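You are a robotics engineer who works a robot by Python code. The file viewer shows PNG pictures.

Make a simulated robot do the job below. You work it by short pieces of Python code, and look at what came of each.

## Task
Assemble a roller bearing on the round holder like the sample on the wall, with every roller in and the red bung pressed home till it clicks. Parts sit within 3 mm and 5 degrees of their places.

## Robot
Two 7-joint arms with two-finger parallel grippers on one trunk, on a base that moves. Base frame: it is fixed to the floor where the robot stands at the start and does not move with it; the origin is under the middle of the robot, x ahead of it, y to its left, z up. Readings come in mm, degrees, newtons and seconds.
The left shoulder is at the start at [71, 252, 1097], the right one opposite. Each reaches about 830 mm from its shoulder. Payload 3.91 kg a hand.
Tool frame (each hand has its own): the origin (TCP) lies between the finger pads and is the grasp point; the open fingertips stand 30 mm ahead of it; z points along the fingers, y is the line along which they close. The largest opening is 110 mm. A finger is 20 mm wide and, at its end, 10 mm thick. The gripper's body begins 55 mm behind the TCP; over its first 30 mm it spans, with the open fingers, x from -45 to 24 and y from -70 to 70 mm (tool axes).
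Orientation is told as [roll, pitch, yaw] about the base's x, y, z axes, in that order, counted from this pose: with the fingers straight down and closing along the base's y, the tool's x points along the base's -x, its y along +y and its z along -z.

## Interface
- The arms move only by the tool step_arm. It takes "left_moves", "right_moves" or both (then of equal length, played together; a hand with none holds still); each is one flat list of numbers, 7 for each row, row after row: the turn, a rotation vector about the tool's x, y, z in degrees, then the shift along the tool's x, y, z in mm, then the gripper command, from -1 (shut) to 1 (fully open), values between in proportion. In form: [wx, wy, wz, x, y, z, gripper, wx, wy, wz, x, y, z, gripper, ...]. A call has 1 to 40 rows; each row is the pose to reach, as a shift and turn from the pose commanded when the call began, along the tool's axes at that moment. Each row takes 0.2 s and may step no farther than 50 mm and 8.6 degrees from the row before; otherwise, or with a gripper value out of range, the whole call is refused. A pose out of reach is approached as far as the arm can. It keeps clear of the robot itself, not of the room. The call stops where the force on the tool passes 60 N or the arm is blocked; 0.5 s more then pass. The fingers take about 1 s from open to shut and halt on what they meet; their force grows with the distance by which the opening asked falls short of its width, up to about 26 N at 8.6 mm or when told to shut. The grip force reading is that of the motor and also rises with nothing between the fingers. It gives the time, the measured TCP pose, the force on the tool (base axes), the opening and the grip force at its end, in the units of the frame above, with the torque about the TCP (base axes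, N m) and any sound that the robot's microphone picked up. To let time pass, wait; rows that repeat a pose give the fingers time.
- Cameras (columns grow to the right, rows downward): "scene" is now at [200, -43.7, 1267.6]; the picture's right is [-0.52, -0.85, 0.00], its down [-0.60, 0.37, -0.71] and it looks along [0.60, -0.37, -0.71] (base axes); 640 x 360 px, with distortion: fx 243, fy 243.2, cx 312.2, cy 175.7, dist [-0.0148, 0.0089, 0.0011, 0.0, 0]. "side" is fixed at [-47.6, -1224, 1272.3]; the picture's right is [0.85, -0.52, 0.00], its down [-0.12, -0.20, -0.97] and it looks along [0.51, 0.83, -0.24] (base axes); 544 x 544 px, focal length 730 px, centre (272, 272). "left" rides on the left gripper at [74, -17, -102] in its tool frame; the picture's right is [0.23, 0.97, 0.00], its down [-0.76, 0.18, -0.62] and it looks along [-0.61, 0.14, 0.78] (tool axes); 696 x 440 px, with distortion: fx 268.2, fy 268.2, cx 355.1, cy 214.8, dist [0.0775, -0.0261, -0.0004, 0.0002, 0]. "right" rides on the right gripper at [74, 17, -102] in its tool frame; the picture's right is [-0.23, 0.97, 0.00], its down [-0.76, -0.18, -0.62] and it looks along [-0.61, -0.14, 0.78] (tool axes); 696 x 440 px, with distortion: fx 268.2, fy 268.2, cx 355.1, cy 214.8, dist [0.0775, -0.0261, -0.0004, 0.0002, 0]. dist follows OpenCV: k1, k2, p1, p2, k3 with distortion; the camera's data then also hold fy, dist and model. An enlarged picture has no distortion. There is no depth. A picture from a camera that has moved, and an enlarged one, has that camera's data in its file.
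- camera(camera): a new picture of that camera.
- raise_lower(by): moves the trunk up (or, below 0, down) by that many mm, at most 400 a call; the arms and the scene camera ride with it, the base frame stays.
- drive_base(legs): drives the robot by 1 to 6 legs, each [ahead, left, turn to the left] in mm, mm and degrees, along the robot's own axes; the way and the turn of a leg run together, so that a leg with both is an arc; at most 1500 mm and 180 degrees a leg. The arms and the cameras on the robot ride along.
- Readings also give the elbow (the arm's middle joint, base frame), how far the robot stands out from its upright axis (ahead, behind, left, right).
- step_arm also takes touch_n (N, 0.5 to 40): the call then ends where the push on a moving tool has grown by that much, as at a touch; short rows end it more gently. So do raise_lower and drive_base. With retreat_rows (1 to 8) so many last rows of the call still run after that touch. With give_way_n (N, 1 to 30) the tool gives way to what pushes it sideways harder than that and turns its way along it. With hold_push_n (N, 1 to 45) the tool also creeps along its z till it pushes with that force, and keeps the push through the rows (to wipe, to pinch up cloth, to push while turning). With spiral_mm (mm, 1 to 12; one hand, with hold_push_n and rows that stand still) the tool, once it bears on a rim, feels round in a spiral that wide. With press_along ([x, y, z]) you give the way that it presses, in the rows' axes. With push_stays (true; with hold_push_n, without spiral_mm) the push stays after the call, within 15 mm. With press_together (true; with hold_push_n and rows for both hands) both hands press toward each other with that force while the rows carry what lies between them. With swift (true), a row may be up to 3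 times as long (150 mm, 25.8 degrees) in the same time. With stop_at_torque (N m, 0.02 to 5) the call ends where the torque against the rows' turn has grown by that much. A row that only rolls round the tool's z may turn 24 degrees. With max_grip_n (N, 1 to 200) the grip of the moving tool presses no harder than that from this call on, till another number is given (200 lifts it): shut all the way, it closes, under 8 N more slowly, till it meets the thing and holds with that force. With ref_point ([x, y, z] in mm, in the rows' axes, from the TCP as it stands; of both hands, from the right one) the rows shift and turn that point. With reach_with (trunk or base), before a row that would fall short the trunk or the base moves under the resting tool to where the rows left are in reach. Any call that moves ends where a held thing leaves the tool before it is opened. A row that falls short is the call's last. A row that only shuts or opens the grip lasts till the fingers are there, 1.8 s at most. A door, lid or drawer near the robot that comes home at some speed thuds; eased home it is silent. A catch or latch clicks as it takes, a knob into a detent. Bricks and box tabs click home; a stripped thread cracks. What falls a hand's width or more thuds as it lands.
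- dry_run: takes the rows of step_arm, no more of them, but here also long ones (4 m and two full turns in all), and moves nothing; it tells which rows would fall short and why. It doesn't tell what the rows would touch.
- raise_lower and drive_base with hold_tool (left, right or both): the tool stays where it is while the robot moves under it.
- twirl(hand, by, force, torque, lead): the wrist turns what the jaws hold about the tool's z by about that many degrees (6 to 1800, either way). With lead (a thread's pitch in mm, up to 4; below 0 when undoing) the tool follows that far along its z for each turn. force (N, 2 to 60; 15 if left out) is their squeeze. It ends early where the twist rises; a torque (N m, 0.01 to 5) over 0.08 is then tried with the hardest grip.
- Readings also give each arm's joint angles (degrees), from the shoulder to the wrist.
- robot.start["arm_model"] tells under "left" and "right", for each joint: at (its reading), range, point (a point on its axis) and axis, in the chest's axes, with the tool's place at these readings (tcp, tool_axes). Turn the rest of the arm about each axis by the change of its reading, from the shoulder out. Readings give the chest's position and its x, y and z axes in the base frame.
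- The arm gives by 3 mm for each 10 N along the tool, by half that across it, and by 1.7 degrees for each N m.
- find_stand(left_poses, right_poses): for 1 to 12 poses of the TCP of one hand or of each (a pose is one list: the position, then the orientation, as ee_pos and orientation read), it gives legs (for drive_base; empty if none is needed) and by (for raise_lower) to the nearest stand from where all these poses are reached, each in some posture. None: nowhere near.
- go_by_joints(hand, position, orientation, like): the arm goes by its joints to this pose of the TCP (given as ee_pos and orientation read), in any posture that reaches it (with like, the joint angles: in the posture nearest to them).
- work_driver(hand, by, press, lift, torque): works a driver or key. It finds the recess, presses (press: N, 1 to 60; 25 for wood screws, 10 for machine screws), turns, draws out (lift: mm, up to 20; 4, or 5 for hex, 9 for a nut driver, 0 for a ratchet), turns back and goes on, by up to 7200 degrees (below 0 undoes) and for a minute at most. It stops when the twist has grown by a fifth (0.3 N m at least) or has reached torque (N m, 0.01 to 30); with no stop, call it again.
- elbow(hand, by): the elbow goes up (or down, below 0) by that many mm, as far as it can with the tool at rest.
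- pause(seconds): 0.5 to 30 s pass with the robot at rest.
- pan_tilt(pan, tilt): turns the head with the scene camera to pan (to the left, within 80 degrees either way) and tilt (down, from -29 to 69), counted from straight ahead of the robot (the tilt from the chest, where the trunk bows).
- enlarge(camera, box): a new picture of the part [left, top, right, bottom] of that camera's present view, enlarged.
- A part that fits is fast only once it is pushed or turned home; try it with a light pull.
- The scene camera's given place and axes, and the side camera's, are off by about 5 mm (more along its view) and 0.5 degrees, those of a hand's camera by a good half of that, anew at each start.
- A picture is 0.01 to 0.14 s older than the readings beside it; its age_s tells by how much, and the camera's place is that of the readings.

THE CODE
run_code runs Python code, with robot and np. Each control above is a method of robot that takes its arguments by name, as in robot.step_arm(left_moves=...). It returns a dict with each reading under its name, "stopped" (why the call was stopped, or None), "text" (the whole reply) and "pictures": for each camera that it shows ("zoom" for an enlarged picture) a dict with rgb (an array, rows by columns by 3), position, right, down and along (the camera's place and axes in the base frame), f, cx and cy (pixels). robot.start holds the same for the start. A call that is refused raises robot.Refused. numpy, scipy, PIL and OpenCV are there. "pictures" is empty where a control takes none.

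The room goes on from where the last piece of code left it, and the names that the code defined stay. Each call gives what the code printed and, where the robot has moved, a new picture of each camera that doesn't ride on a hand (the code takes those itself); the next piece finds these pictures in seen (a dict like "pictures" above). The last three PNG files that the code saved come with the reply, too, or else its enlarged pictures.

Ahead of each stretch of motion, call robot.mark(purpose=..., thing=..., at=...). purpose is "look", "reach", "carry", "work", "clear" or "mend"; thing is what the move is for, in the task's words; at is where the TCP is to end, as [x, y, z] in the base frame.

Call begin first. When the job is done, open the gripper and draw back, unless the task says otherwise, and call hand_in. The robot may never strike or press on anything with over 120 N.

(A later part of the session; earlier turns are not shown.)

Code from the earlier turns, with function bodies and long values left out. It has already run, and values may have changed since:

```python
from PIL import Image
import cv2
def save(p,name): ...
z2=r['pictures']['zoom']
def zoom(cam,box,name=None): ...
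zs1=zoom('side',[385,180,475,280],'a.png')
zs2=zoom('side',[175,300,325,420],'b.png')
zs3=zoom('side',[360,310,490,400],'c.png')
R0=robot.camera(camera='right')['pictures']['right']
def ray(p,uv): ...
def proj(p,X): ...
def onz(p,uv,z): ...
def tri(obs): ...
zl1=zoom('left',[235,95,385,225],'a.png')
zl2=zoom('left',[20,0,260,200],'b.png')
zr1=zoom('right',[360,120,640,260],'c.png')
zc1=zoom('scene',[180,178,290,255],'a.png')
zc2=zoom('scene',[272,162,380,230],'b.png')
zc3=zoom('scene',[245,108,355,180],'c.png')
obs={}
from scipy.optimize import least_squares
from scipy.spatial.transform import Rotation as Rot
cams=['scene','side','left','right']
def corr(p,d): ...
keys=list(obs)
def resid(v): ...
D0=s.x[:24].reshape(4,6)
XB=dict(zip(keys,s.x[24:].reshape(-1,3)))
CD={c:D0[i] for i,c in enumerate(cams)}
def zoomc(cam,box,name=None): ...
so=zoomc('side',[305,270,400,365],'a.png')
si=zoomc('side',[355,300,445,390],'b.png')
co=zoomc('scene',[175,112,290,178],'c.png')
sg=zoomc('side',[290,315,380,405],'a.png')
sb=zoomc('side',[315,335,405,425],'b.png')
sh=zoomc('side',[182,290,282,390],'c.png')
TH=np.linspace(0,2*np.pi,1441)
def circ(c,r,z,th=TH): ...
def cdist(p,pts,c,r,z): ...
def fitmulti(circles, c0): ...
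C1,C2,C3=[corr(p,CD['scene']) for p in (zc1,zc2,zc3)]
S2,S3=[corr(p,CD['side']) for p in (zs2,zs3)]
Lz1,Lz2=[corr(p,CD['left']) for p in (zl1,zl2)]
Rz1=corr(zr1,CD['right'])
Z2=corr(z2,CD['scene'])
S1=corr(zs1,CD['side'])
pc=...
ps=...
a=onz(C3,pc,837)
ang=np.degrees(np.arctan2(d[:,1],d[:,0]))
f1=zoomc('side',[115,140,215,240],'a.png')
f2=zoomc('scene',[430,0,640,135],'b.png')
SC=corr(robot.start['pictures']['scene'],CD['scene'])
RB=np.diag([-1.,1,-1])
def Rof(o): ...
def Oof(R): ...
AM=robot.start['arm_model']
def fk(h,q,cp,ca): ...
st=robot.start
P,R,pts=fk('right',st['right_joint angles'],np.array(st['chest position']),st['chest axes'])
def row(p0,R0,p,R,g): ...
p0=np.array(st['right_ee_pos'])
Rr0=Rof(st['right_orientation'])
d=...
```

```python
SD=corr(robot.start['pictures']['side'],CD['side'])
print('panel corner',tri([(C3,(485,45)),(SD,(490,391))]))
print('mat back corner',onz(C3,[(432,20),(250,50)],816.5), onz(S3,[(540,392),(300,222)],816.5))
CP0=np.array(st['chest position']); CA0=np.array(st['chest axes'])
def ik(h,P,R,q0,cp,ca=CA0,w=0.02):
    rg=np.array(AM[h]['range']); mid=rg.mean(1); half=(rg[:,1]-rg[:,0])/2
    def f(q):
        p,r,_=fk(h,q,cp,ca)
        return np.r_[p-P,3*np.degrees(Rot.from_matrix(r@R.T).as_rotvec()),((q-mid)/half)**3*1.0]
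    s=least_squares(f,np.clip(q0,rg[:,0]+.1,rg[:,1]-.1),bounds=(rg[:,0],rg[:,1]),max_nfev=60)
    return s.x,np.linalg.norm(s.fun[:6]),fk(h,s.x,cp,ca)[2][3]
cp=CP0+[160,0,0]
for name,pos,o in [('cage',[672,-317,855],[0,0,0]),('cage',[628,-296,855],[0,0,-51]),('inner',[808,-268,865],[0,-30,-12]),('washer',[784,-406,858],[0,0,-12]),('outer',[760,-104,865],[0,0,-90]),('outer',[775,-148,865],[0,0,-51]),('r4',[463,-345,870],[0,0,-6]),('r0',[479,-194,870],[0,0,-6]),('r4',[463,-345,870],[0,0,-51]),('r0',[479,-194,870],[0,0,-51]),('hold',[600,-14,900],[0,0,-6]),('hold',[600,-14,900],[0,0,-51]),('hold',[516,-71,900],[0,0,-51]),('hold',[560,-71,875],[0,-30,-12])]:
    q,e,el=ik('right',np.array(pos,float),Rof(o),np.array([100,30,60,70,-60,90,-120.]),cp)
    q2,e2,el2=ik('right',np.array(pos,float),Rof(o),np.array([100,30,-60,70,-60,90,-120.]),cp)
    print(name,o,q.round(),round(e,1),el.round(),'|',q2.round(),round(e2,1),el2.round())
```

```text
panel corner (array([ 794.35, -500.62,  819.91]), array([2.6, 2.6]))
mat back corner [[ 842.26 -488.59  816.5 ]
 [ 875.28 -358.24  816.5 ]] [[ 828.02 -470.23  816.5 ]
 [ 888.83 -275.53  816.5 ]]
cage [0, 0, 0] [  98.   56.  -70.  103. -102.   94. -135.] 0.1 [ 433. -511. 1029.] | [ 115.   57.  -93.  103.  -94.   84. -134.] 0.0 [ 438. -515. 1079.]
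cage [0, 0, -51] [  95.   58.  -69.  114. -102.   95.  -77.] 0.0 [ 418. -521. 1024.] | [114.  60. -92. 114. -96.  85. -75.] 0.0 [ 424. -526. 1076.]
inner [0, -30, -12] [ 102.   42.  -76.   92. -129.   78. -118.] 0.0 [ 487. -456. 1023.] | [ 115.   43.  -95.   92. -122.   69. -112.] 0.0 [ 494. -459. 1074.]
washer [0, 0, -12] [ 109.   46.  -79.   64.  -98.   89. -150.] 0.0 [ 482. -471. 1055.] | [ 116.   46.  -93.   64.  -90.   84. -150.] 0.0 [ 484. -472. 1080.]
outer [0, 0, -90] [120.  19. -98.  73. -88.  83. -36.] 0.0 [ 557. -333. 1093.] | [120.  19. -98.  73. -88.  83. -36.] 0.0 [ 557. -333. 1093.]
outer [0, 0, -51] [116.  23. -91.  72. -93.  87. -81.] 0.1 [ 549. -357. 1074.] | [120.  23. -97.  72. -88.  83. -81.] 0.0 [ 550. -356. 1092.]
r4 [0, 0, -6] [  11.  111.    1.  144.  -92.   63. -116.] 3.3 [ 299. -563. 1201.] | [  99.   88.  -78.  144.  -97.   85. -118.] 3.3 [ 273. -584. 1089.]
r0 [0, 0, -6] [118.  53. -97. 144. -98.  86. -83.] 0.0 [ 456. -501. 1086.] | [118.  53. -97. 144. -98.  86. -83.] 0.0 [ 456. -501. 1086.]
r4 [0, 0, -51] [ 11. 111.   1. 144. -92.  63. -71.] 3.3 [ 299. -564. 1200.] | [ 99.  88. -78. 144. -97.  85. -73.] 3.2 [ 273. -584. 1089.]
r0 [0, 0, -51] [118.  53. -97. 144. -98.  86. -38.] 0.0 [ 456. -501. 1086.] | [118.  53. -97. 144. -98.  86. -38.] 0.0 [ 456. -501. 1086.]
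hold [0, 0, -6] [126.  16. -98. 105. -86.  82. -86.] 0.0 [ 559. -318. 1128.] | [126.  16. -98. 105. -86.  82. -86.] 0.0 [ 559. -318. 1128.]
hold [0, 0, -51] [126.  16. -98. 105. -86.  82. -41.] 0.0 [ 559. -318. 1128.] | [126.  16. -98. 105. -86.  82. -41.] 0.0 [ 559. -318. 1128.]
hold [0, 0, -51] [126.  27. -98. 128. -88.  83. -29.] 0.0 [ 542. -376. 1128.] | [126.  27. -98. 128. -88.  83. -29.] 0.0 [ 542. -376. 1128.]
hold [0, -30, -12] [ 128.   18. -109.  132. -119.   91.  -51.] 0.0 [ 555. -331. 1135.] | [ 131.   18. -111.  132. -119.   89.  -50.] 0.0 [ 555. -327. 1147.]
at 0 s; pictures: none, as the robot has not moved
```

```python
S={'r':robot.start}
def upd(r,h='right',show=True):
    S['r']=r
    if show:
        print('t',r['time_s'],'pos',r[h+'_ee_pos'],'ori',r[h+'_orientation'],'F',r[h+'_wrist_force'],'T',r[h+'_ft_torque'],'w',r[h+'_gripper_width'],'gf',r[h+'_finger_force'],'q',np.round(r[h+'_joint angles']),'STOP:' ,r['stopped'])
        for l in r['text'].split('\n'):
            if 'sound' in l.lower() or 'heard' in l.lower() or 'click' in l.lower() or 'thud' in l.lower(): print('   ',l)
    return r
def pose(h='right'):
    return np.array(S['r'][h+'_ee_pos'],float),Rof(S['r'][h+'_orientation'])
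def G(w): return float(np.clip(w/55-1,-1,1))
def path(pts,rad=30):
    pts=[np.array(p,float) for p in pts]; out=[pts[0]]
    for i in range(1,len(pts)-1):
        a,b,c=pts[i-1],pts[i],pts[i+1]
        la,lc=np.linalg.norm(a-b),np.linalg.norm(c-b)
        rr=rad[i-1] if hasattr(rad,'__len__') else rad
        A=b+(a-b)/la*min(rr,la*.5); C=b+(c-b)/lc*min(rr,lc*.5)
        for t in np.linspace(0,1,15): out.append((1-t)**2*A+2*t*(1-t)*b+t*t*C)
    out.append(pts[-1]); out=np.array(out)
    s=np.r_[0,np.cumsum(np.linalg.norm(np.diff(out,axis=0),axis=1)+1e-9)]
    return out,s
def mkrows(h,pts,R1,g,step=35,rad=30,nmin=2,g0=None,rot=(0,1),gspan=(0,1),start=None):
    p0,R0=start if start is not None else pose(h)
    if R1 is None: R1=R0
    P,s=path([p0]+list(pts),rad); rv=Rot.from_matrix(R0.T@R1).as_rotvec()
    n=max(nmin,int(np.ceil(1.5*s[-1]/step)),int(np.ceil(1.5*np.degrees(np.linalg.norm(rv))/7.5/(rot[1]-rot[0]))))
    rows=[]
    for i in range(1,n+1):
        t=i/n; u=3*t*t-2*t**3
        p=np.array([np.interp(u*s[-1],s,P[:,k]) for k in range(3)])
        ur=np.clip((u-rot[0])/(rot[1]-rot[0]),0,1); ug=np.clip((u-gspan[0])/(gspan[1]-gspan[0]),0,1)
        rows.append(list(np.degrees(rv*ur))+list(R0.T@(p-p0))+[g if g0 is None else g0+(g-g0)*ug])
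    return rows
flat=lambda rows:[float(v) for r in rows for v in r]
def go(pts,R1,g,h='right',opts={},hold=0,**k):
    rows=mkrows(h,pts,R1,g,**k); rows+=[rows[-1]]*hold
    return upd(robot.step_arm(**{h+'_moves':flat(rows)},**opts),h)
tgt=[370,260,1075]
d=robot.dry_run(left_moves=flat(mkrows('left',[tgt],Rof([0,0,25]),1,step=45)))['text']; print(d)
if 'every row' in d:
    robot.mark(purpose='clear',thing='room over the round holder',at=tgt)
    go([tgt],Rof([0,0,25]),1,h='left',step=45)
    co2=zoomc('scene',[175,112,290,178],'a.png')
    robot.mark(purpose='reach',thing='bearing cage',at=[436,-389,1146])
    r=upd(robot.drive_base(legs=[[125,0,0]])); print(r['text'])
```

```text
every row is in reach
t 2.5 pos [369.5, 258.7, 1073.6] ori [-0.1, 0.0, 24.7] F [0.1, -0.6, -0.4] T [0.01, 0.0, 0.03] w 109.8 gf 0.1 q [138.  60. -77. 127. -65. 107. -84.] STOP: None
t 4.1 pos [435.4, -389.8, 1144.0] ori [0.0, -0.1, -0.1] F [-0.2, 0.1, -0.6] T [0.01, 0.02, 0.0] w 110.0 gf 0.2 q [  40.  111.   25.  122.  -52.  107. -140.] STOP: None
time_s: 4.1
left_ee_pos: [495.5, 258.1, 1072.4]
left_orientation: [0.0, 0.0, 24.6]
left_wrist_force: [0.1, -0.4, -0.1]
left_ft_torque: [-0.01, 0.04, 0.04]
left_gripper_width: 109.8
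left_finger_force: 0.1
left_joint angles: [138.0, 60.0, -77.0, 126.6, -64.9, 106.8, -83.9]
left_elbow: [371.3, 524.4, 1162.6]
right_ee_pos: [435.4, -389.8, 1144.0]
right_orientation: [0.0, -0.1, -0.1]
right_wrist_force: [-0.2, 0.1, -0.6]
right_ft_torque: [0.01, 0.02, 0.0]
right_gripper_width: 110.0
right_finger_force: 0.2
right_joint angles: [40.1, 110.8, 25.2, 121.7, -52.2, 106.6, -139.7]
right_elbow: [196.3, -558.9, 1226.9]
trunk travel left (down, up): [-361.0, 153.0]
robot x, y, heading: [123.8, -0.9, -0.0]
stands out: [418.0, 303.0, 594.0, 637.0]
chest position: [178.1, -0.7, 1106.0]
chest axes: [[0.8657, -0.0016, -0.5006], [0.0019, 1.0, 0.0], [0.5006, -0.0009, 0.8657]]
head pan, tilt: [-31.4, 45.0]
at 4 s; pictures: scene, side, a.png
```

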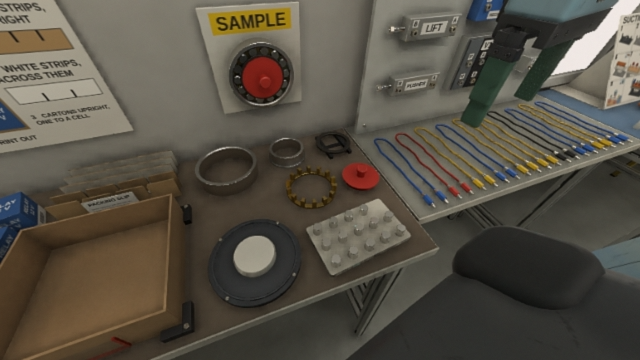

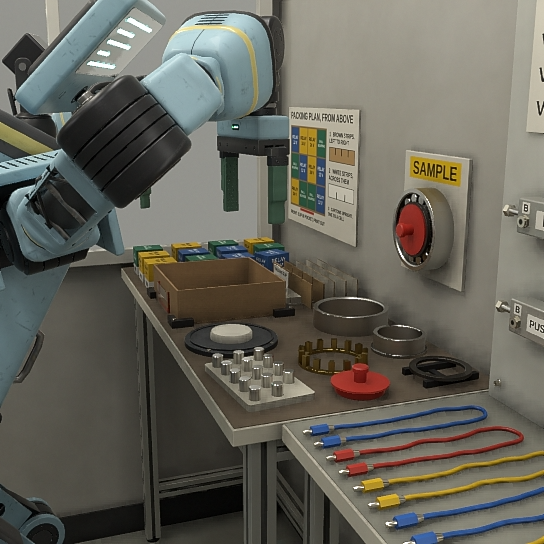

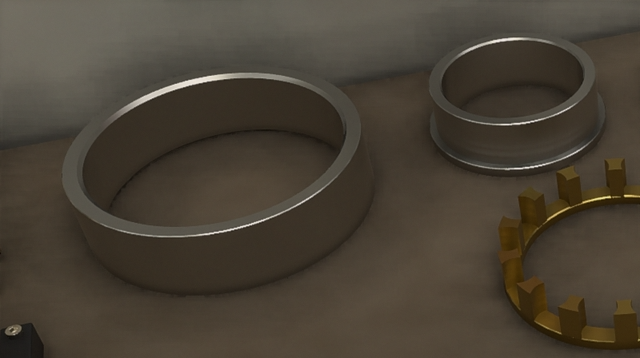

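```python
def draw(p,circles=(),pts=(),name=None,sc=1,col=(0,255,0)):
    im=p['rgb'].copy()
    if sc!=1: im=cv2.resize(im,None,fx=sc,fy=sc,interpolation=cv2.INTER_CUBIC)
    for c,r,z in circles:
        for u in proj(p,circ(c,r,z,np.linspace(0,2*np.pi,73 if r>15 else 25))):
            if abs(u).max()<5000: cv2.circle(im,tuple(np.round((u+.5)*sc-.5).astype(int)),1,col,-1)
    if len(pts):
        for u in proj(p,pts):
            if abs(u).max()<5000: cv2.drawMarker(im,tuple(np.round((u+.5)*sc-.5).astype(int)),(255,0,255),cv2.MARKER_CROSS,9,1)
    if name: Image.fromarray(im).save(name)
    return im
H=np.array([573,-71.0]); CG=np.array([671.5,-260.]); 
n1=zoomc('scene',[185,120,390,235]); 
draw(n1,[((830,-103.8),74.6,854.2),((814.7,-267.6),46.8,848.6),((783.8,-405.6),51.1,834),((632.8,-383.2),46.2,833),(CG,61.8,817)],circ(CG,56.6,840,np.radians(.3+np.arange(14)*360/14)),'a.png',2)
n2=zoomc('scene',[200,190,420,314]); 
draw(n2,[(H,37.3,840.1),(H,76.6,829.5)],[XB[k] for k in keys],'b.png',2)
R1=robot.camera(camera='right')['pictures']['right']; draw(R1,[(H,37.3,840.1)],[XB[k] for k in keys],'c.png',2)
print({k:v for k,v in R1.items() if k!='rgb'}); print({k:v for k,v in R0.items() if k!='rgb'}); print(n1['position']-CD['scene'][:3])
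```

```text
{'position': array([ 361.3, -373.5, 1246.6]), 'right': array([ 0.23,  0.97, -0.  ]), 'down': array([ 0.76, -0.18,  0.62]), 'along': array([ 0.6 , -0.14, -0.78]), 'f': 268.2, 'cx': 355.1, 'cy': 214.8, 'fy': 268.2, 'dist': array([ 0.08, -0.03, -0.  ,  0.  ,  0.  ]), 'model': 'radial', 'age_s': 0.099}
{'position': array([ 237.8, -372. , 1247.4]), 'right': array([ 0.23,  0.97, -0.  ]), 'down': array([ 0.76, -0.18,  0.62]), 'along': array([ 0.61, -0.14, -0.78]), 'f': 268.2, 'cx': 355.1, 'cy': 214.8, 'fy': 268.2, 'dist': array([ 0.08, -0.03, -0.  ,  0.  ,  0.  ]), 'model': 'radial', 'age_s': 0.069, 'cam': 'right'}
[ 325.   -44.1 1267.2]
at 4 s; pictures: a.png, b.png, c.png
```

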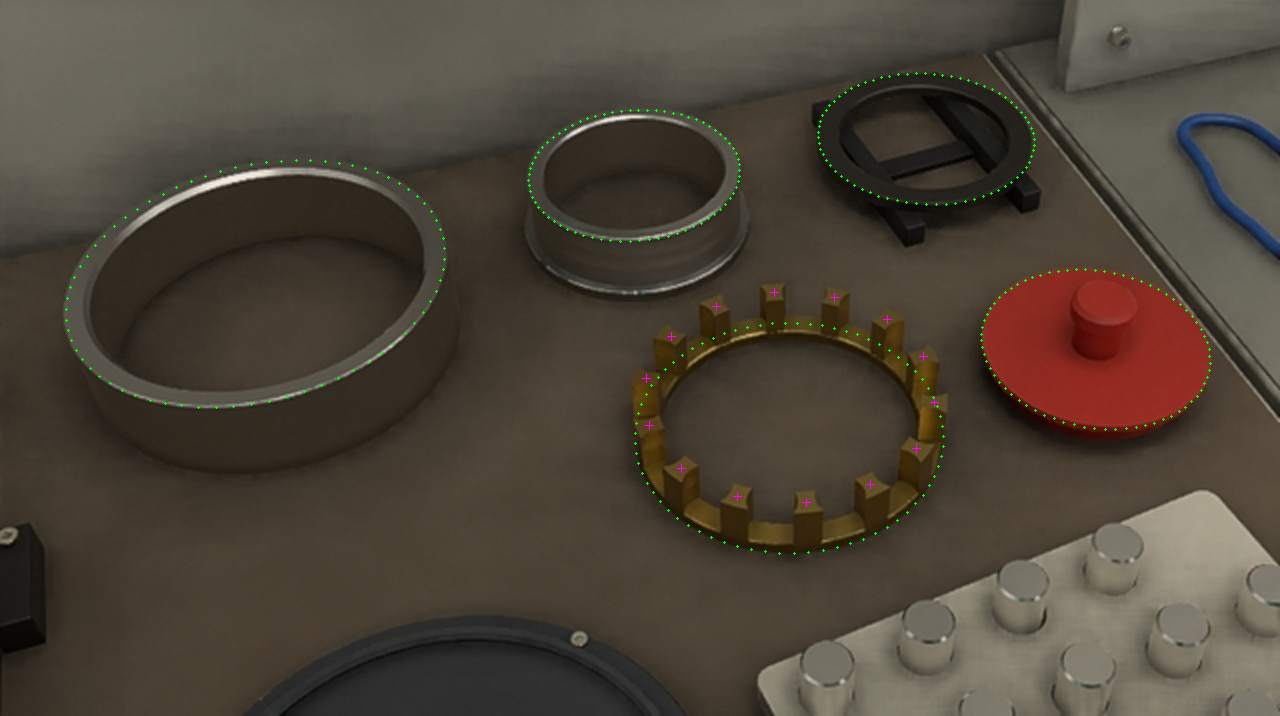

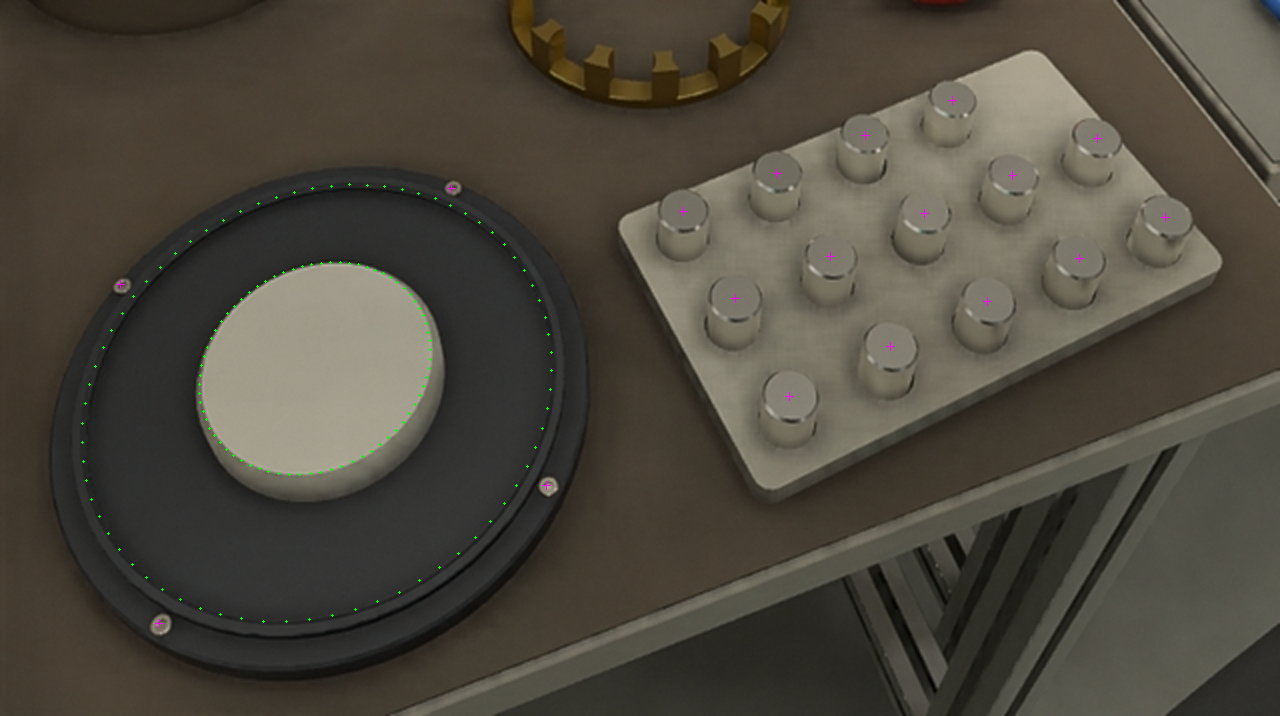

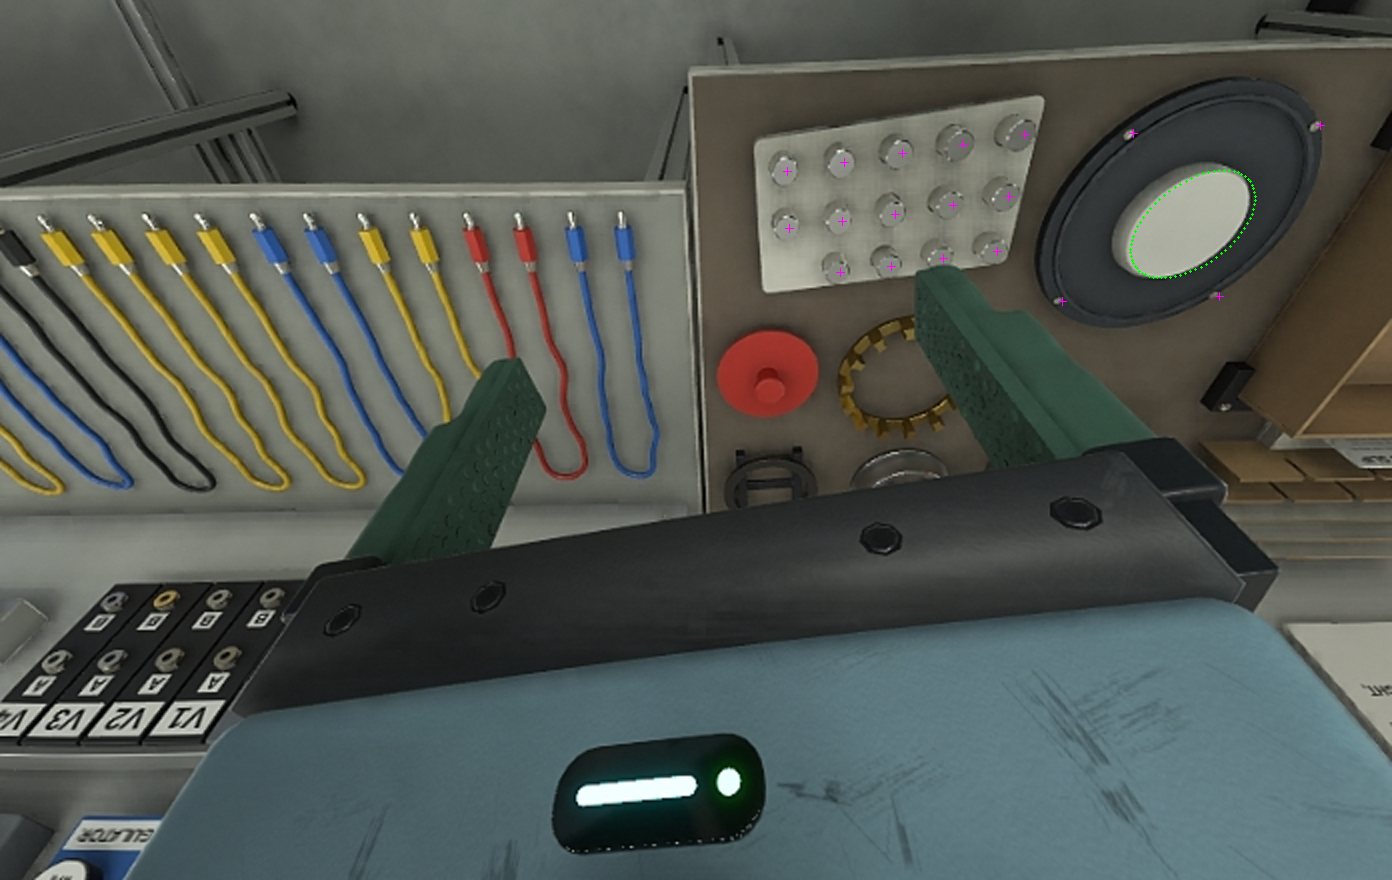

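```python
cp=np.array(S['r']['chest position']); ca=np.array(S['r']['chest axes'])
q0=np.array(S['r']['right_joint angles'])
qa,e,el=ik('right',np.array([655,-315,950.]),Rof([0,0,-12.6]),np.array([115,55,-92,100,-94,85,-120.]),cp,ca); print(qa,e,el)
for t in np.linspace(0,1,9):
    P,R,pts=fk('right',q0+(qa-q0)*t,cp,ca); print(P.round(),Oof(R).round(),pts[3].round())
# camera in tool frame
def toolcam(p,P=None,R=None):
    if P is None: P,R=pose()
    q=dict(p); q['position']=R.T@(p['position']-P)
    for k in('right','down','along'): q[k]=R.T@p[k]
    return q
np.set_printoptions(precision=4)
for t in (toolcam(R1),toolcam(R0,np.array(st['right_ee_pos']),Rof(st['right_orientation']))): print([t[k] for k in('position','right','down','along')])
np.set_printoptions(precision=2)
ft1=zoom('right',[210,165,326,240],'a.png'); ft2=zoom('right',[420,120,536,195],'b.png')
```

```text
[ 127.91   54.04  -93.28   97.77  -85.02   92.44 -123.8 ] 0.0032207984901715327 [ 412.29 -504.95 1124.33]
[ 434. -391. 1144.] [ 0.  0. -0.] [ 198. -559. 1229.]
[ 450. -421. 1117.] [ 8. -1. -8.] [ 192. -575. 1185.]
[ 472. -436. 1082.] [ 14.   1. -14.] [ 201. -584. 1142.]
[ 501. -433. 1046.] [ 19.   3. -16.] [ 224. -586. 1106.]
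[ 534. -416. 1012.] [ 20.   5. -17.] [ 258. -581. 1080.]
[ 567. -387.  985.] [ 20.   7. -16.] [ 299. -569. 1069.]
[ 599. -355.  965.] [ 16.   6. -15.] [ 342. -552. 1073.]
[ 628. -329.  953.] [  9.   4. -13.] [ 381. -530. 1092.]
[ 655. -315.  950.] [  0.  -0. -13.] [ 412. -505. 1124.]
[array([  73.9492,   16.1706, -102.7292]), array([-0.2279,  0.9736,  0.0025]), array([-0.7639, -0.1772, -0.6206]), array([-0.6038, -0.1433,  0.7842])]
[array([  73.4227,   16.8   , -101.6283]), array([-0.2277,  0.9738,  0.0008]), array([-0.7621, -0.1777, -0.6226]), array([-0.6061, -0.1424,  0.7826])]
at 4 s; pictures: a.png, b.png
```

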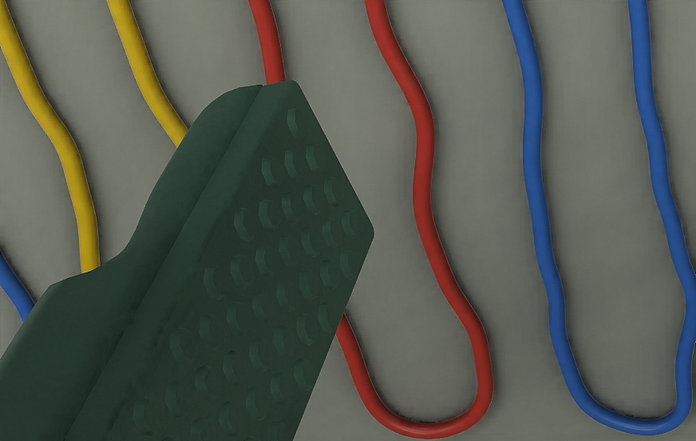

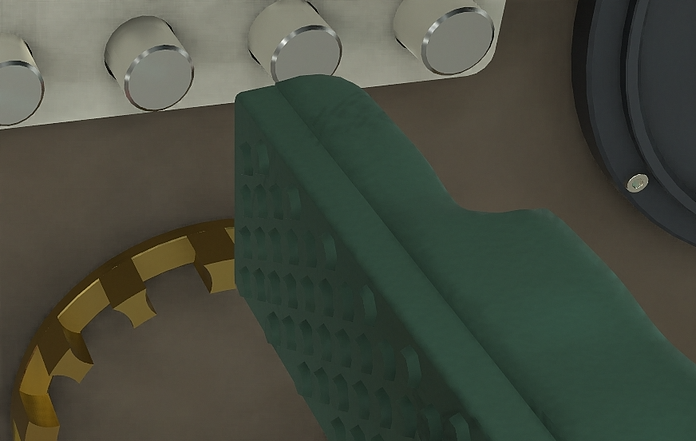

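```python
for f,y in((ft1,-55),(ft2,55)):
    t=toolcam(f); t['position']=np.array([74,17,-102.]); print(proj(t,[[10,y,30],[-10,y,30],[-10,y,10]]))
tray1=zoom('right',[370,35,670,170]); P_tray1=pose()
robot.mark(purpose='reach',thing='bearing cage',at=[659,-315.5,853.5])
r=upd(robot.go_by_joints(hand='right',position=[659,-315.5,925],orientation=[0,0,-12.6],like=[124,54,-93,98,-87,90,-124]))
print(r['text'])
R2=robot.camera(camera='right')['pictures']['right']; P_R2=pose()
draw(R2,[(H,37.3,840.1),((632.8,-383.2),46.2,833),(CG,61.8,817)],np.r_[[XB[k] for k in keys],circ(CG,56.6,840,np.radians(.3+np.arange(14)*360/14))],'c.png',2);
```

```text
[[280.49  82.17]
 [366.21 244.27]
 [314.47 370.95]]
[[240.85  92.1 ]
 [240.55 292.9 ]
 [311.06 410.33]]
t 8.5 pos [659.2, -315.1, 925.0] ori [0.2, 0.1, -12.6] F [0.5, 0.3, -0.1] T [0.0, 0.01, -0.01] w 110.0 gf 0.2 q [ 121.   54.  -89.   97.  -89.   92. -124.] STOP: None
time_s: 8.5
left_ee_pos: [495.0, 258.0, 1072.7]
left_orientation: [0.0, -0.1, 24.6]
left_wrist_force: [0.5, 0.1, -0.5]
left_ft_torque: [0.0, 0.01, 0.0]
left_gripper_width: 109.8
left_finger_force: 0.2
left_joint angles: [137.7, 60.1, -77.0, 126.7, -65.1, 106.6, -83.9]
left_elbow: [379.5, 524.4, 1162.0]
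right_ee_pos: [659.2, -315.1, 925.0]
right_orientation: [0.2, 0.1, -12.6]
right_wrist_force: [0.5, 0.3, -0.1]
right_ft_torque: [0.0, 0.01, -0.01]
right_gripper_width: 110.0
right_finger_force: 0.2
right_joint angles: [121.2, 53.9, -89.0, 97.2, -89.0, 91.9, -124.1]
right_elbow: [414.3, -503.3, 1105.7]
trunk travel left (down, up): [-361.0, 153.0]
robot x, y, heading: [124.2, -0.9, -0.0]
stands out: [588.0, 303.0, 594.0, 571.0]
chest position: [178.7, -0.8, 1107.8]
chest axes: [[0.867, -0.0017, -0.4984], [0.0019, 1.0, 0.0], [0.4984, -0.0009, 0.867]]
head pan, tilt: [-31.4, 45.0]
at 9 s; pictures: scene, side, c.png
```

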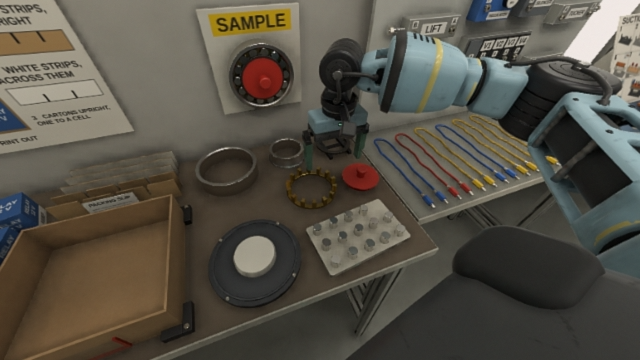

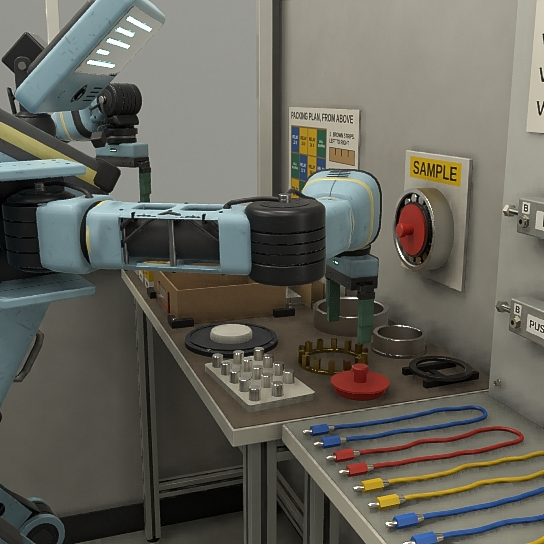

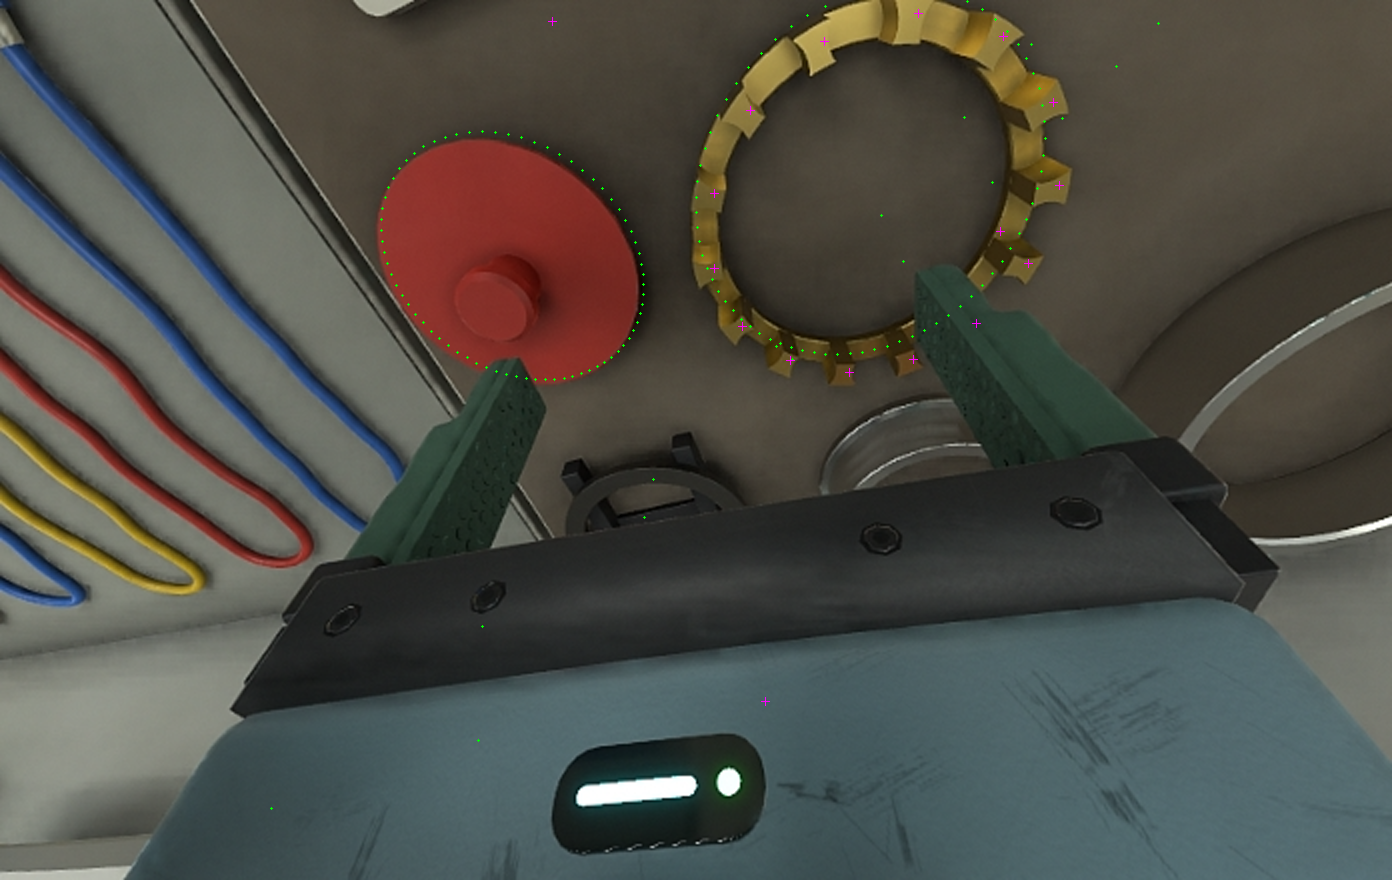

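```python
hg1=zoom('right',[320,0,560,200],'a.png')
sf1=zoomc('side',[300,290,390,380],'b.png')
cf1=zoomc('scene',[275,140,385,212],'c.png')
P,R=pose()
for p in (sf1,cf1): print(proj(p,[P+R@np.array(v) for v in ([10,-55,30],[-10,-55,30],[10,55,30],[-10,55,30])]))
```

```text
[[343.83 302.88]
 [413.24 294.74]
 [175.16 181.17]
 [239.84 174.3 ]]
[[454.39  91.73]
 [435.62  66.26]
 [235.24 143.57]
 [220.85 115.66]]
at 9 s; pictures: a.png, b.png, c.png
```

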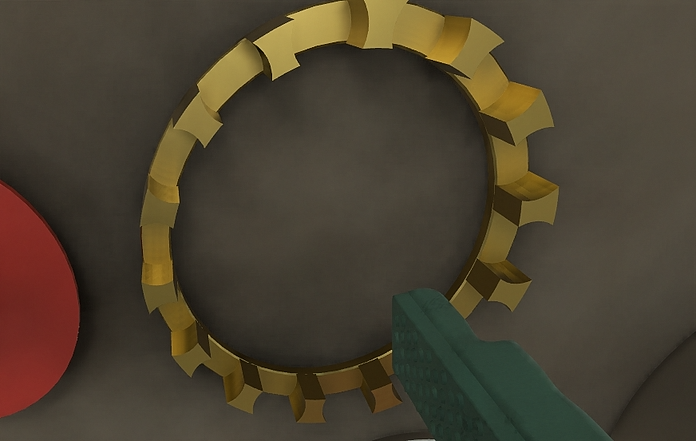

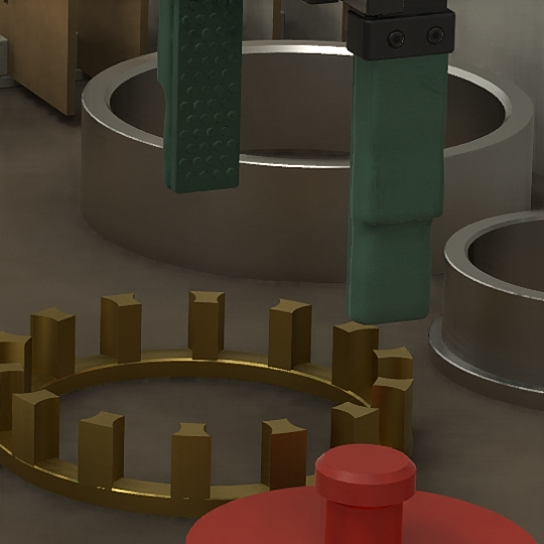

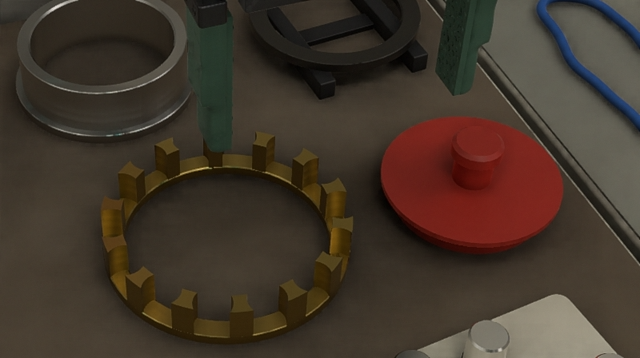

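```python
draw(tray1,name='a.png',sc=2); draw(hg1,name='b.png',sc=2);
```

```text
at 9 s; pictures: a.png, b.png
```

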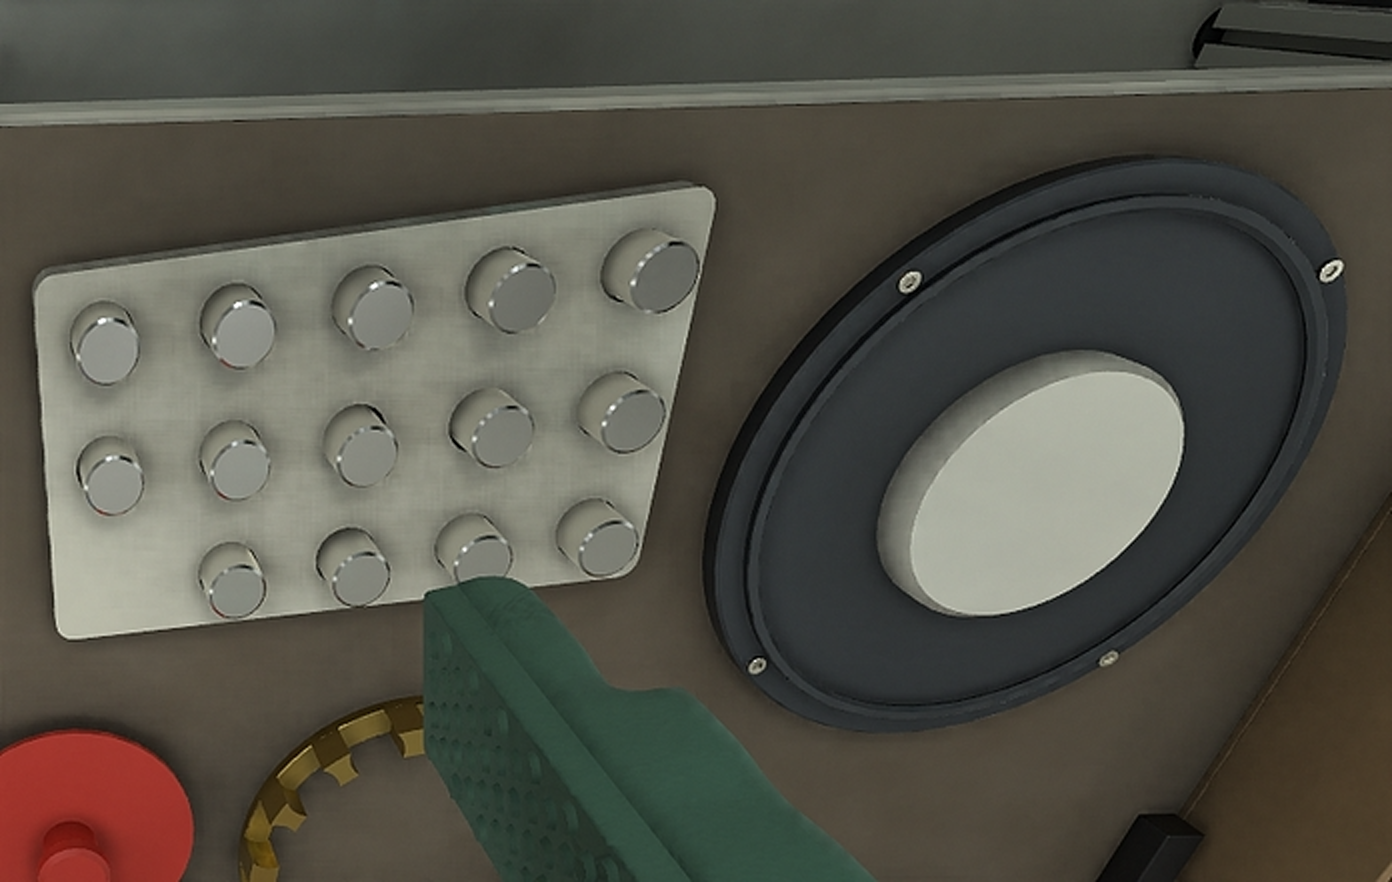

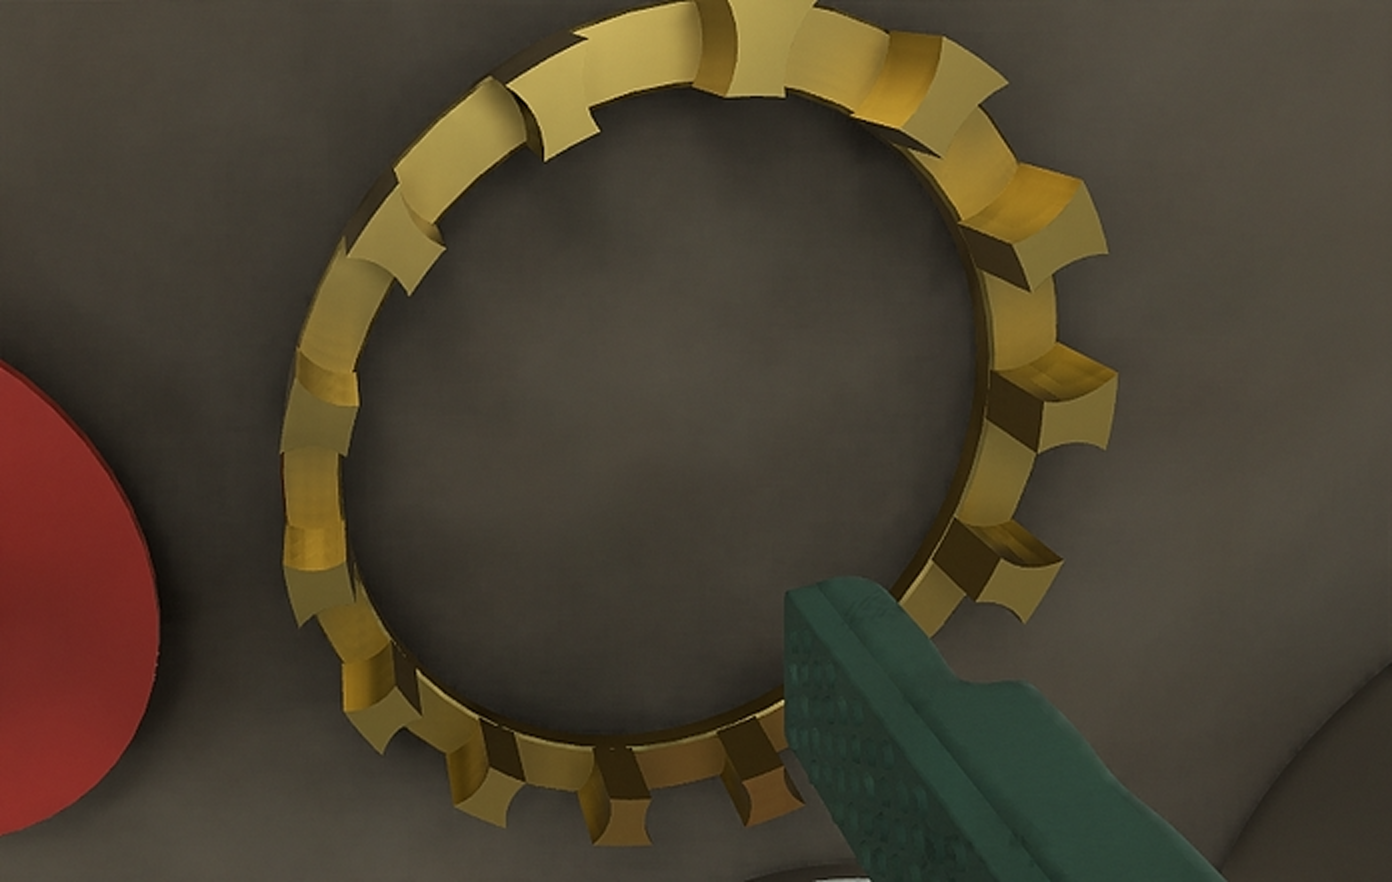

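```python
def orth(M):
    u,_,v=np.linalg.svd(M); return u@v
RCN=orth(np.array([[-0.2278,0.9737,0.0016],[-0.763,-0.1775,-0.6216],[-0.605,-0.143,0.7834]]).T); PCN=np.array([74,17,-102.])
def toolpose(p,PR):
    Rc=np.array([p['right'],p['down'],p['along']]).T; Rt=Rc@RCN.T; R=orth(Rt+PR[1])
    return (p['position']-R@PCN+PR[0])/2,R
rv=lambda d:Rot.from_rotvec(np.radians(d)).as_matrix()
def handpic(p,P,R,he):
    q=dict(p); Rc=R@rv(he[3:])@RCN; q['position']=P+R@(PCN+he[:3]); q['right'],q['down'],q['along']=Rc.T; q['P']=P;q['R']=R
    return q
TP=[toolpose(R0,(np.array(st['right_ee_pos']),Rof(st['right_orientation']))),toolpose(tray1,P_tray1),toolpose(R2,P_R2)]
def uncorr(p,c):
    d=CD[c]; q=dict(p); R=rv(d[3:]).T; q['position']=p['position']-d[:3]
    for k in('right','down','along'): q[k]=R@p[k]
    return q
OB=[] # (pic,cam,poseid,key,uv,sigma)
for k in keys:
    for p,uv in obs[k]: OB.append((p,p['cam'],0,k,uv,1.))
h2=lambda u:(np.array(u,float)+.5)/2-.5
tr=[(667,278),(523,298),(382,317),(243,334),(108,351),(634,422),(503,437),(365,456),(238,469),(114,484),(608,549),None,(360,578),(236,590)]
for i,u in enumerate(tr):
    if u: OB.append((tray1,'right',1,'r%d'%i,h2(u),.7))
for k,u in dict(A=(1108,658),B=(756,665),C=(910,281),D=(1331,270)).items(): OB.append((tray1,'right',1,k,h2(u),.7))
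n2r=uncorr(n2,'scene')
nn=[(790,397),(891,348),(987,301),(1079,259),(1166,217),(735,299),(830,258),(925,215),(1013,176),(1097,139),(683,211),(777,173),(864,135),(953,100)]
for i,u in enumerate(nn): OB.append((n2r,'scene',1,'r%d'%i,h2(u),.8))
for k,u in dict(A=(122,286),B=(453,188),C=(548,486),D=(161,624)).items(): OB.append((n2r,'scene',1,k,h2(u),.7))
PA=np.arange(14)*360/14
post0=circ(CG,56.6,840,np.radians(.3+PA))
def assoc(p,pr,cam,pid,pts,sig):
    U=proj(p,post0)
    for u in pts: OB.append((pr,cam,pid,('post',int(np.linalg.norm(U-u,axis=1).argmin())),u,sig))
assoc(hg1,hg1,'right',2,[(159.5,214),(199,123.5),(279,52),(474,50),(529,121),(539,210),(509,293),(385,397),(313,411),(246.5,398),(193,359)],1)
assoc(C3,zc3,'scene',0,pc,1.2); assoc(sg,uncorr(sg,'side'),'side',0,ps,1)
cf1r=uncorr(cf1,'scene'); sf1r=uncorr(sf1,'side')
assoc(cf1,cf1r,'scene',2,[(264,138),(306,156),(335,186),(343,224),(329,261),(293,288),(240,301),(185,297),(140,275),(114,242),(113,204),(131,170),(167,146)],1.2)
for p,cam,pid,k,u,s in [(ft1,'right',1,(1,-1),(295,82),2),(ft1,'right',1,(-1,-1),(374,234),2),(ft2,'right',1,(1,1),(236,96),2),(ft2,'right',1,(-1,1),(236,290),2),
   (sf1r,'side',2,(1,1),(176,192),1.5),(sf1r,'side',2,(-1,1),(239,187),1.5),(cf1r,'scene',2,(1,-1),(452,96),1.5),(cf1r,'scene',2,(-1,-1),(435,73),1.5),
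   (uncorr(f1,'side'),'side',0,(1,1),(148,432),1.5),(uncorr(f1,'side'),'side',0,(-1,1),(223,426),1.5),(uncorr(f2,'scene'),'scene',0,(1,-1),(336,268),3),(uncorr(f2,'scene'),'scene',0,(-1,-1),(297,254),3)]:
    OB.append((p,cam,pid,('tip',)+k,u,s))
def unpack(v):
    o={};i=0
    for n,sh in [('D',(3,6)),('he',(6,)),('tn',(len(TP),6)),('sn',(len(TP),6)),('cg',(5,)),('hw',(1,)),('X',(len(keys),3))]:
        m=int(np.prod(sh)); o[n]=v[i:i+m].reshape(sh); i+=m
    return o
def resid2(v):
    o=unpack(v); out=[]
    for i,s in enumerate((1,1,.55)): out+=[o['D'][i,:3]/(4*s),o['D'][i,3:]/(.4*s)]
    out+=[o['he'][:3]/2.2,o['he'][3:]/.25,(o['tn']/([.4]*3+[.07]*3)).ravel(),(o['sn']/([.5]*3+[.08]*3)).ravel()]
    T=[(P+o['tn'][i,:3],rv(o['tn'][i,3:])@R) for i,(P,R) in enumerate(TP)]
    po=circ(o['cg'][:2],o['cg'][3],o['cg'][2],np.radians(o['cg'][4]+PA)); cache={}
    for p,cam,pid,k,uv,sig in OB:
        if id(p) not in cache:
            if cam=='right': q=handpic(p,*T[pid],o['he'])
            else:
                q=corr(p,o['D'][cams.index(cam)])
                if cam=='scene': q=corr(q,o['sn'][pid])
            cache[id(p)]=q
        q=cache[id(p)]
        if k[0]=='post': X=po[k[1]]
        elif k[0]=='tip': X=T[pid][0]+T[pid][1]@np.array([k[1]*o['hw'][0],k[2]*(55 if len(k)==3 else k[3]),30])
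        else: X=o['X'][keys.index(k)]
        out.append((proj(q,X)[0]-uv)/sig)
    return np.concatenate(out)
def BA():
    v0=np.r_[D0[:3].ravel(),np.zeros(6+12*len(TP)),671.5,-260,840,56.6,.3,9.3,np.array([XB[k] for k in keys]).ravel()]
    s=least_squares(resid2,v0,loss='soft_l1'); o=unpack(s.x)
    for k in o: print(k,o[k])
    print('rms',s.fun.std(), s.fun[-24:])
    return o
O=BA()
```

```text
D [[ 1.88 -3.07  0.61 -0.39 -0.19 -0.44]
 [ 0.09  0.56  2.07 -0.09  0.03 -0.15]
 [ 1.36 -1.14  0.96 -0.18 -0.05  0.11]]
he [ 2.07 -0.4  -2.17 -0.02 -0.28 -0.1 ]
tn [[ 0.17 -0.12 -0.57 -0.12  0.01 -0.  ]
 [-0.09  0.    0.11  0.01 -0.02  0.04]
 [-0.13  0.18  0.19  0.04 -0.01 -0.08]]
sn [[ 0.18 -0.05 -0.2   0.01 -0.03 -0.03]
 [-0.15  0.    0.34 -0.02  0.01 -0.01]
 [ 0.    0.01 -0.09 -0.    0.01  0.02]]
cg [ 670.01 -261.41  844.37   56.33    0.28]
hw [9.69]
X [[ 642.01  -27.67  832.24]
 [ 617.95 -143.64  831.6 ]
 [ 501.71 -119.69  832.09]
 [ 525.85   -3.75  831.98]
 [ 479.33 -195.49  849.73]
 [ 475.68 -233.36  850.36]
 [ 471.62 -271.16  850.12]
 [ 467.48 -308.73  850.16]
 [ 463.57 -346.38  849.73]
 [ 517.   -200.32  849.63]
 [ 512.89 -237.03  849.82]
 [ 509.52 -275.93  849.56]
 [ 505.12 -313.    849.56]
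 [ 500.81 -350.13  849.95]
 [ 554.85 -204.32  849.65]
 [ 550.57 -241.85  849.53]
 [ 547.24 -278.87  849.33]
 [ 542.48 -316.97  849.8 ]]
rms 0.7262022538554411 [ 0.37 -0.67  1.23  0.44 -1.01  0.57 -1.26 -1.34 -0.26 -0.97 -0.42 -2.12  0.35 -0.15 -0.41 -1.36 -0.34 -0.01 -0.09 -0.81 -0.91  0.35 -1.24 -0.17]
at 9 s; pictures: none, as the robot has not moved
```

```python
HE=O['he'].copy(); CD['scene']=O['D'][0]+O['sn'][1:].mean(0); CD['side']=O['D'][1].copy(); XB=dict(zip(keys,O['X'].copy()))
H=np.mean([XB[k] for k in 'ABCD'],0)[:2]; print('H',H)
def pose(h='right'):
    r=S['r']; PR=(np.array(r[h+'_ee_pos'],float),Rof(r[h+'_orientation']))
    if h!='right': return PR
    if S.get('pid')is not r:
        p=robot.camera(camera='right')['pictures']['right']; S['full']=p; S['pose']=toolpose(p,PR); S['pid']=r
    return S['pose']
def hand(box=None):
    P,R=pose()
    p=S['full'] if box is None else zoom('right',[int(round(b)) for b in box])
    return handpic(p,P,R,HE)
def handat(X,w=160):
    u=proj(hand(),X)[0]; hgt=w*440/696
    x0=np.clip(u[0]-w/2,0,696-w); y0=np.clip(u[1]-hgt/2,0,440-hgt)
    return hand([x0,y0,x0+w,y0+hgt])
def sideat(X,w=90):
    u=proj(corr(st['pictures']['side'],CD['side']),X)[0]
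    return zoomc('side',[int(u[0]-w/2),int(u[1]-w/2),int(u[0]-w/2)+w,int(u[1]-w/2)+w])
def sceneat(X,w=110):
    p=corr(robot.camera(camera='scene')['pictures']['scene'],CD['scene']); u=proj(p,X)[0]; hh=int(w*9/16)
    x0=int(np.clip(u[0]-w/2,0,640-w)); y0=int(np.clip(u[1]-hh/2,0,360-hh))
    return zoomc('scene',[x0,y0,x0+w,y0+hh])
uv_=lambda a:np.array([np.cos(np.radians(a)),np.sin(np.radians(a))])
CG=O['cg'][:2].copy(); ZT=820.5
gp=np.r_[CG+56.7*uv_(257.4),857.5]; print(gp)
robot.mark(purpose='reach',thing='bearing cage',at=gp.tolist())
go([gp],Rof([0,0,-12.6]),G(21),nmin=11,opts=dict(touch_n=8))
h=hand([250,0,620,235]); draw(h,[(CG,61.8,ZT)],circ(CG,56.4,844.4,np.radians(.28+PA)),'a.png',2)
draw(sideat([660,-300,840]),name='b.png');
```

```text
H [571.88 -73.69]
[ 657.64 -316.75  857.5 ]
t 11.9 pos [658.0, -316.4, 856.4] ori [0.2, 0.1, -12.6] F [0.5, 0.6, 0.4] T [-0.02, 0.0, 0.0] w 20.9 gf 0.2 q [ 114.   54.  -91.   97.  -94.   85. -124.] STOP: None
at 12 s; pictures: scene, side, a.png, b.png
```

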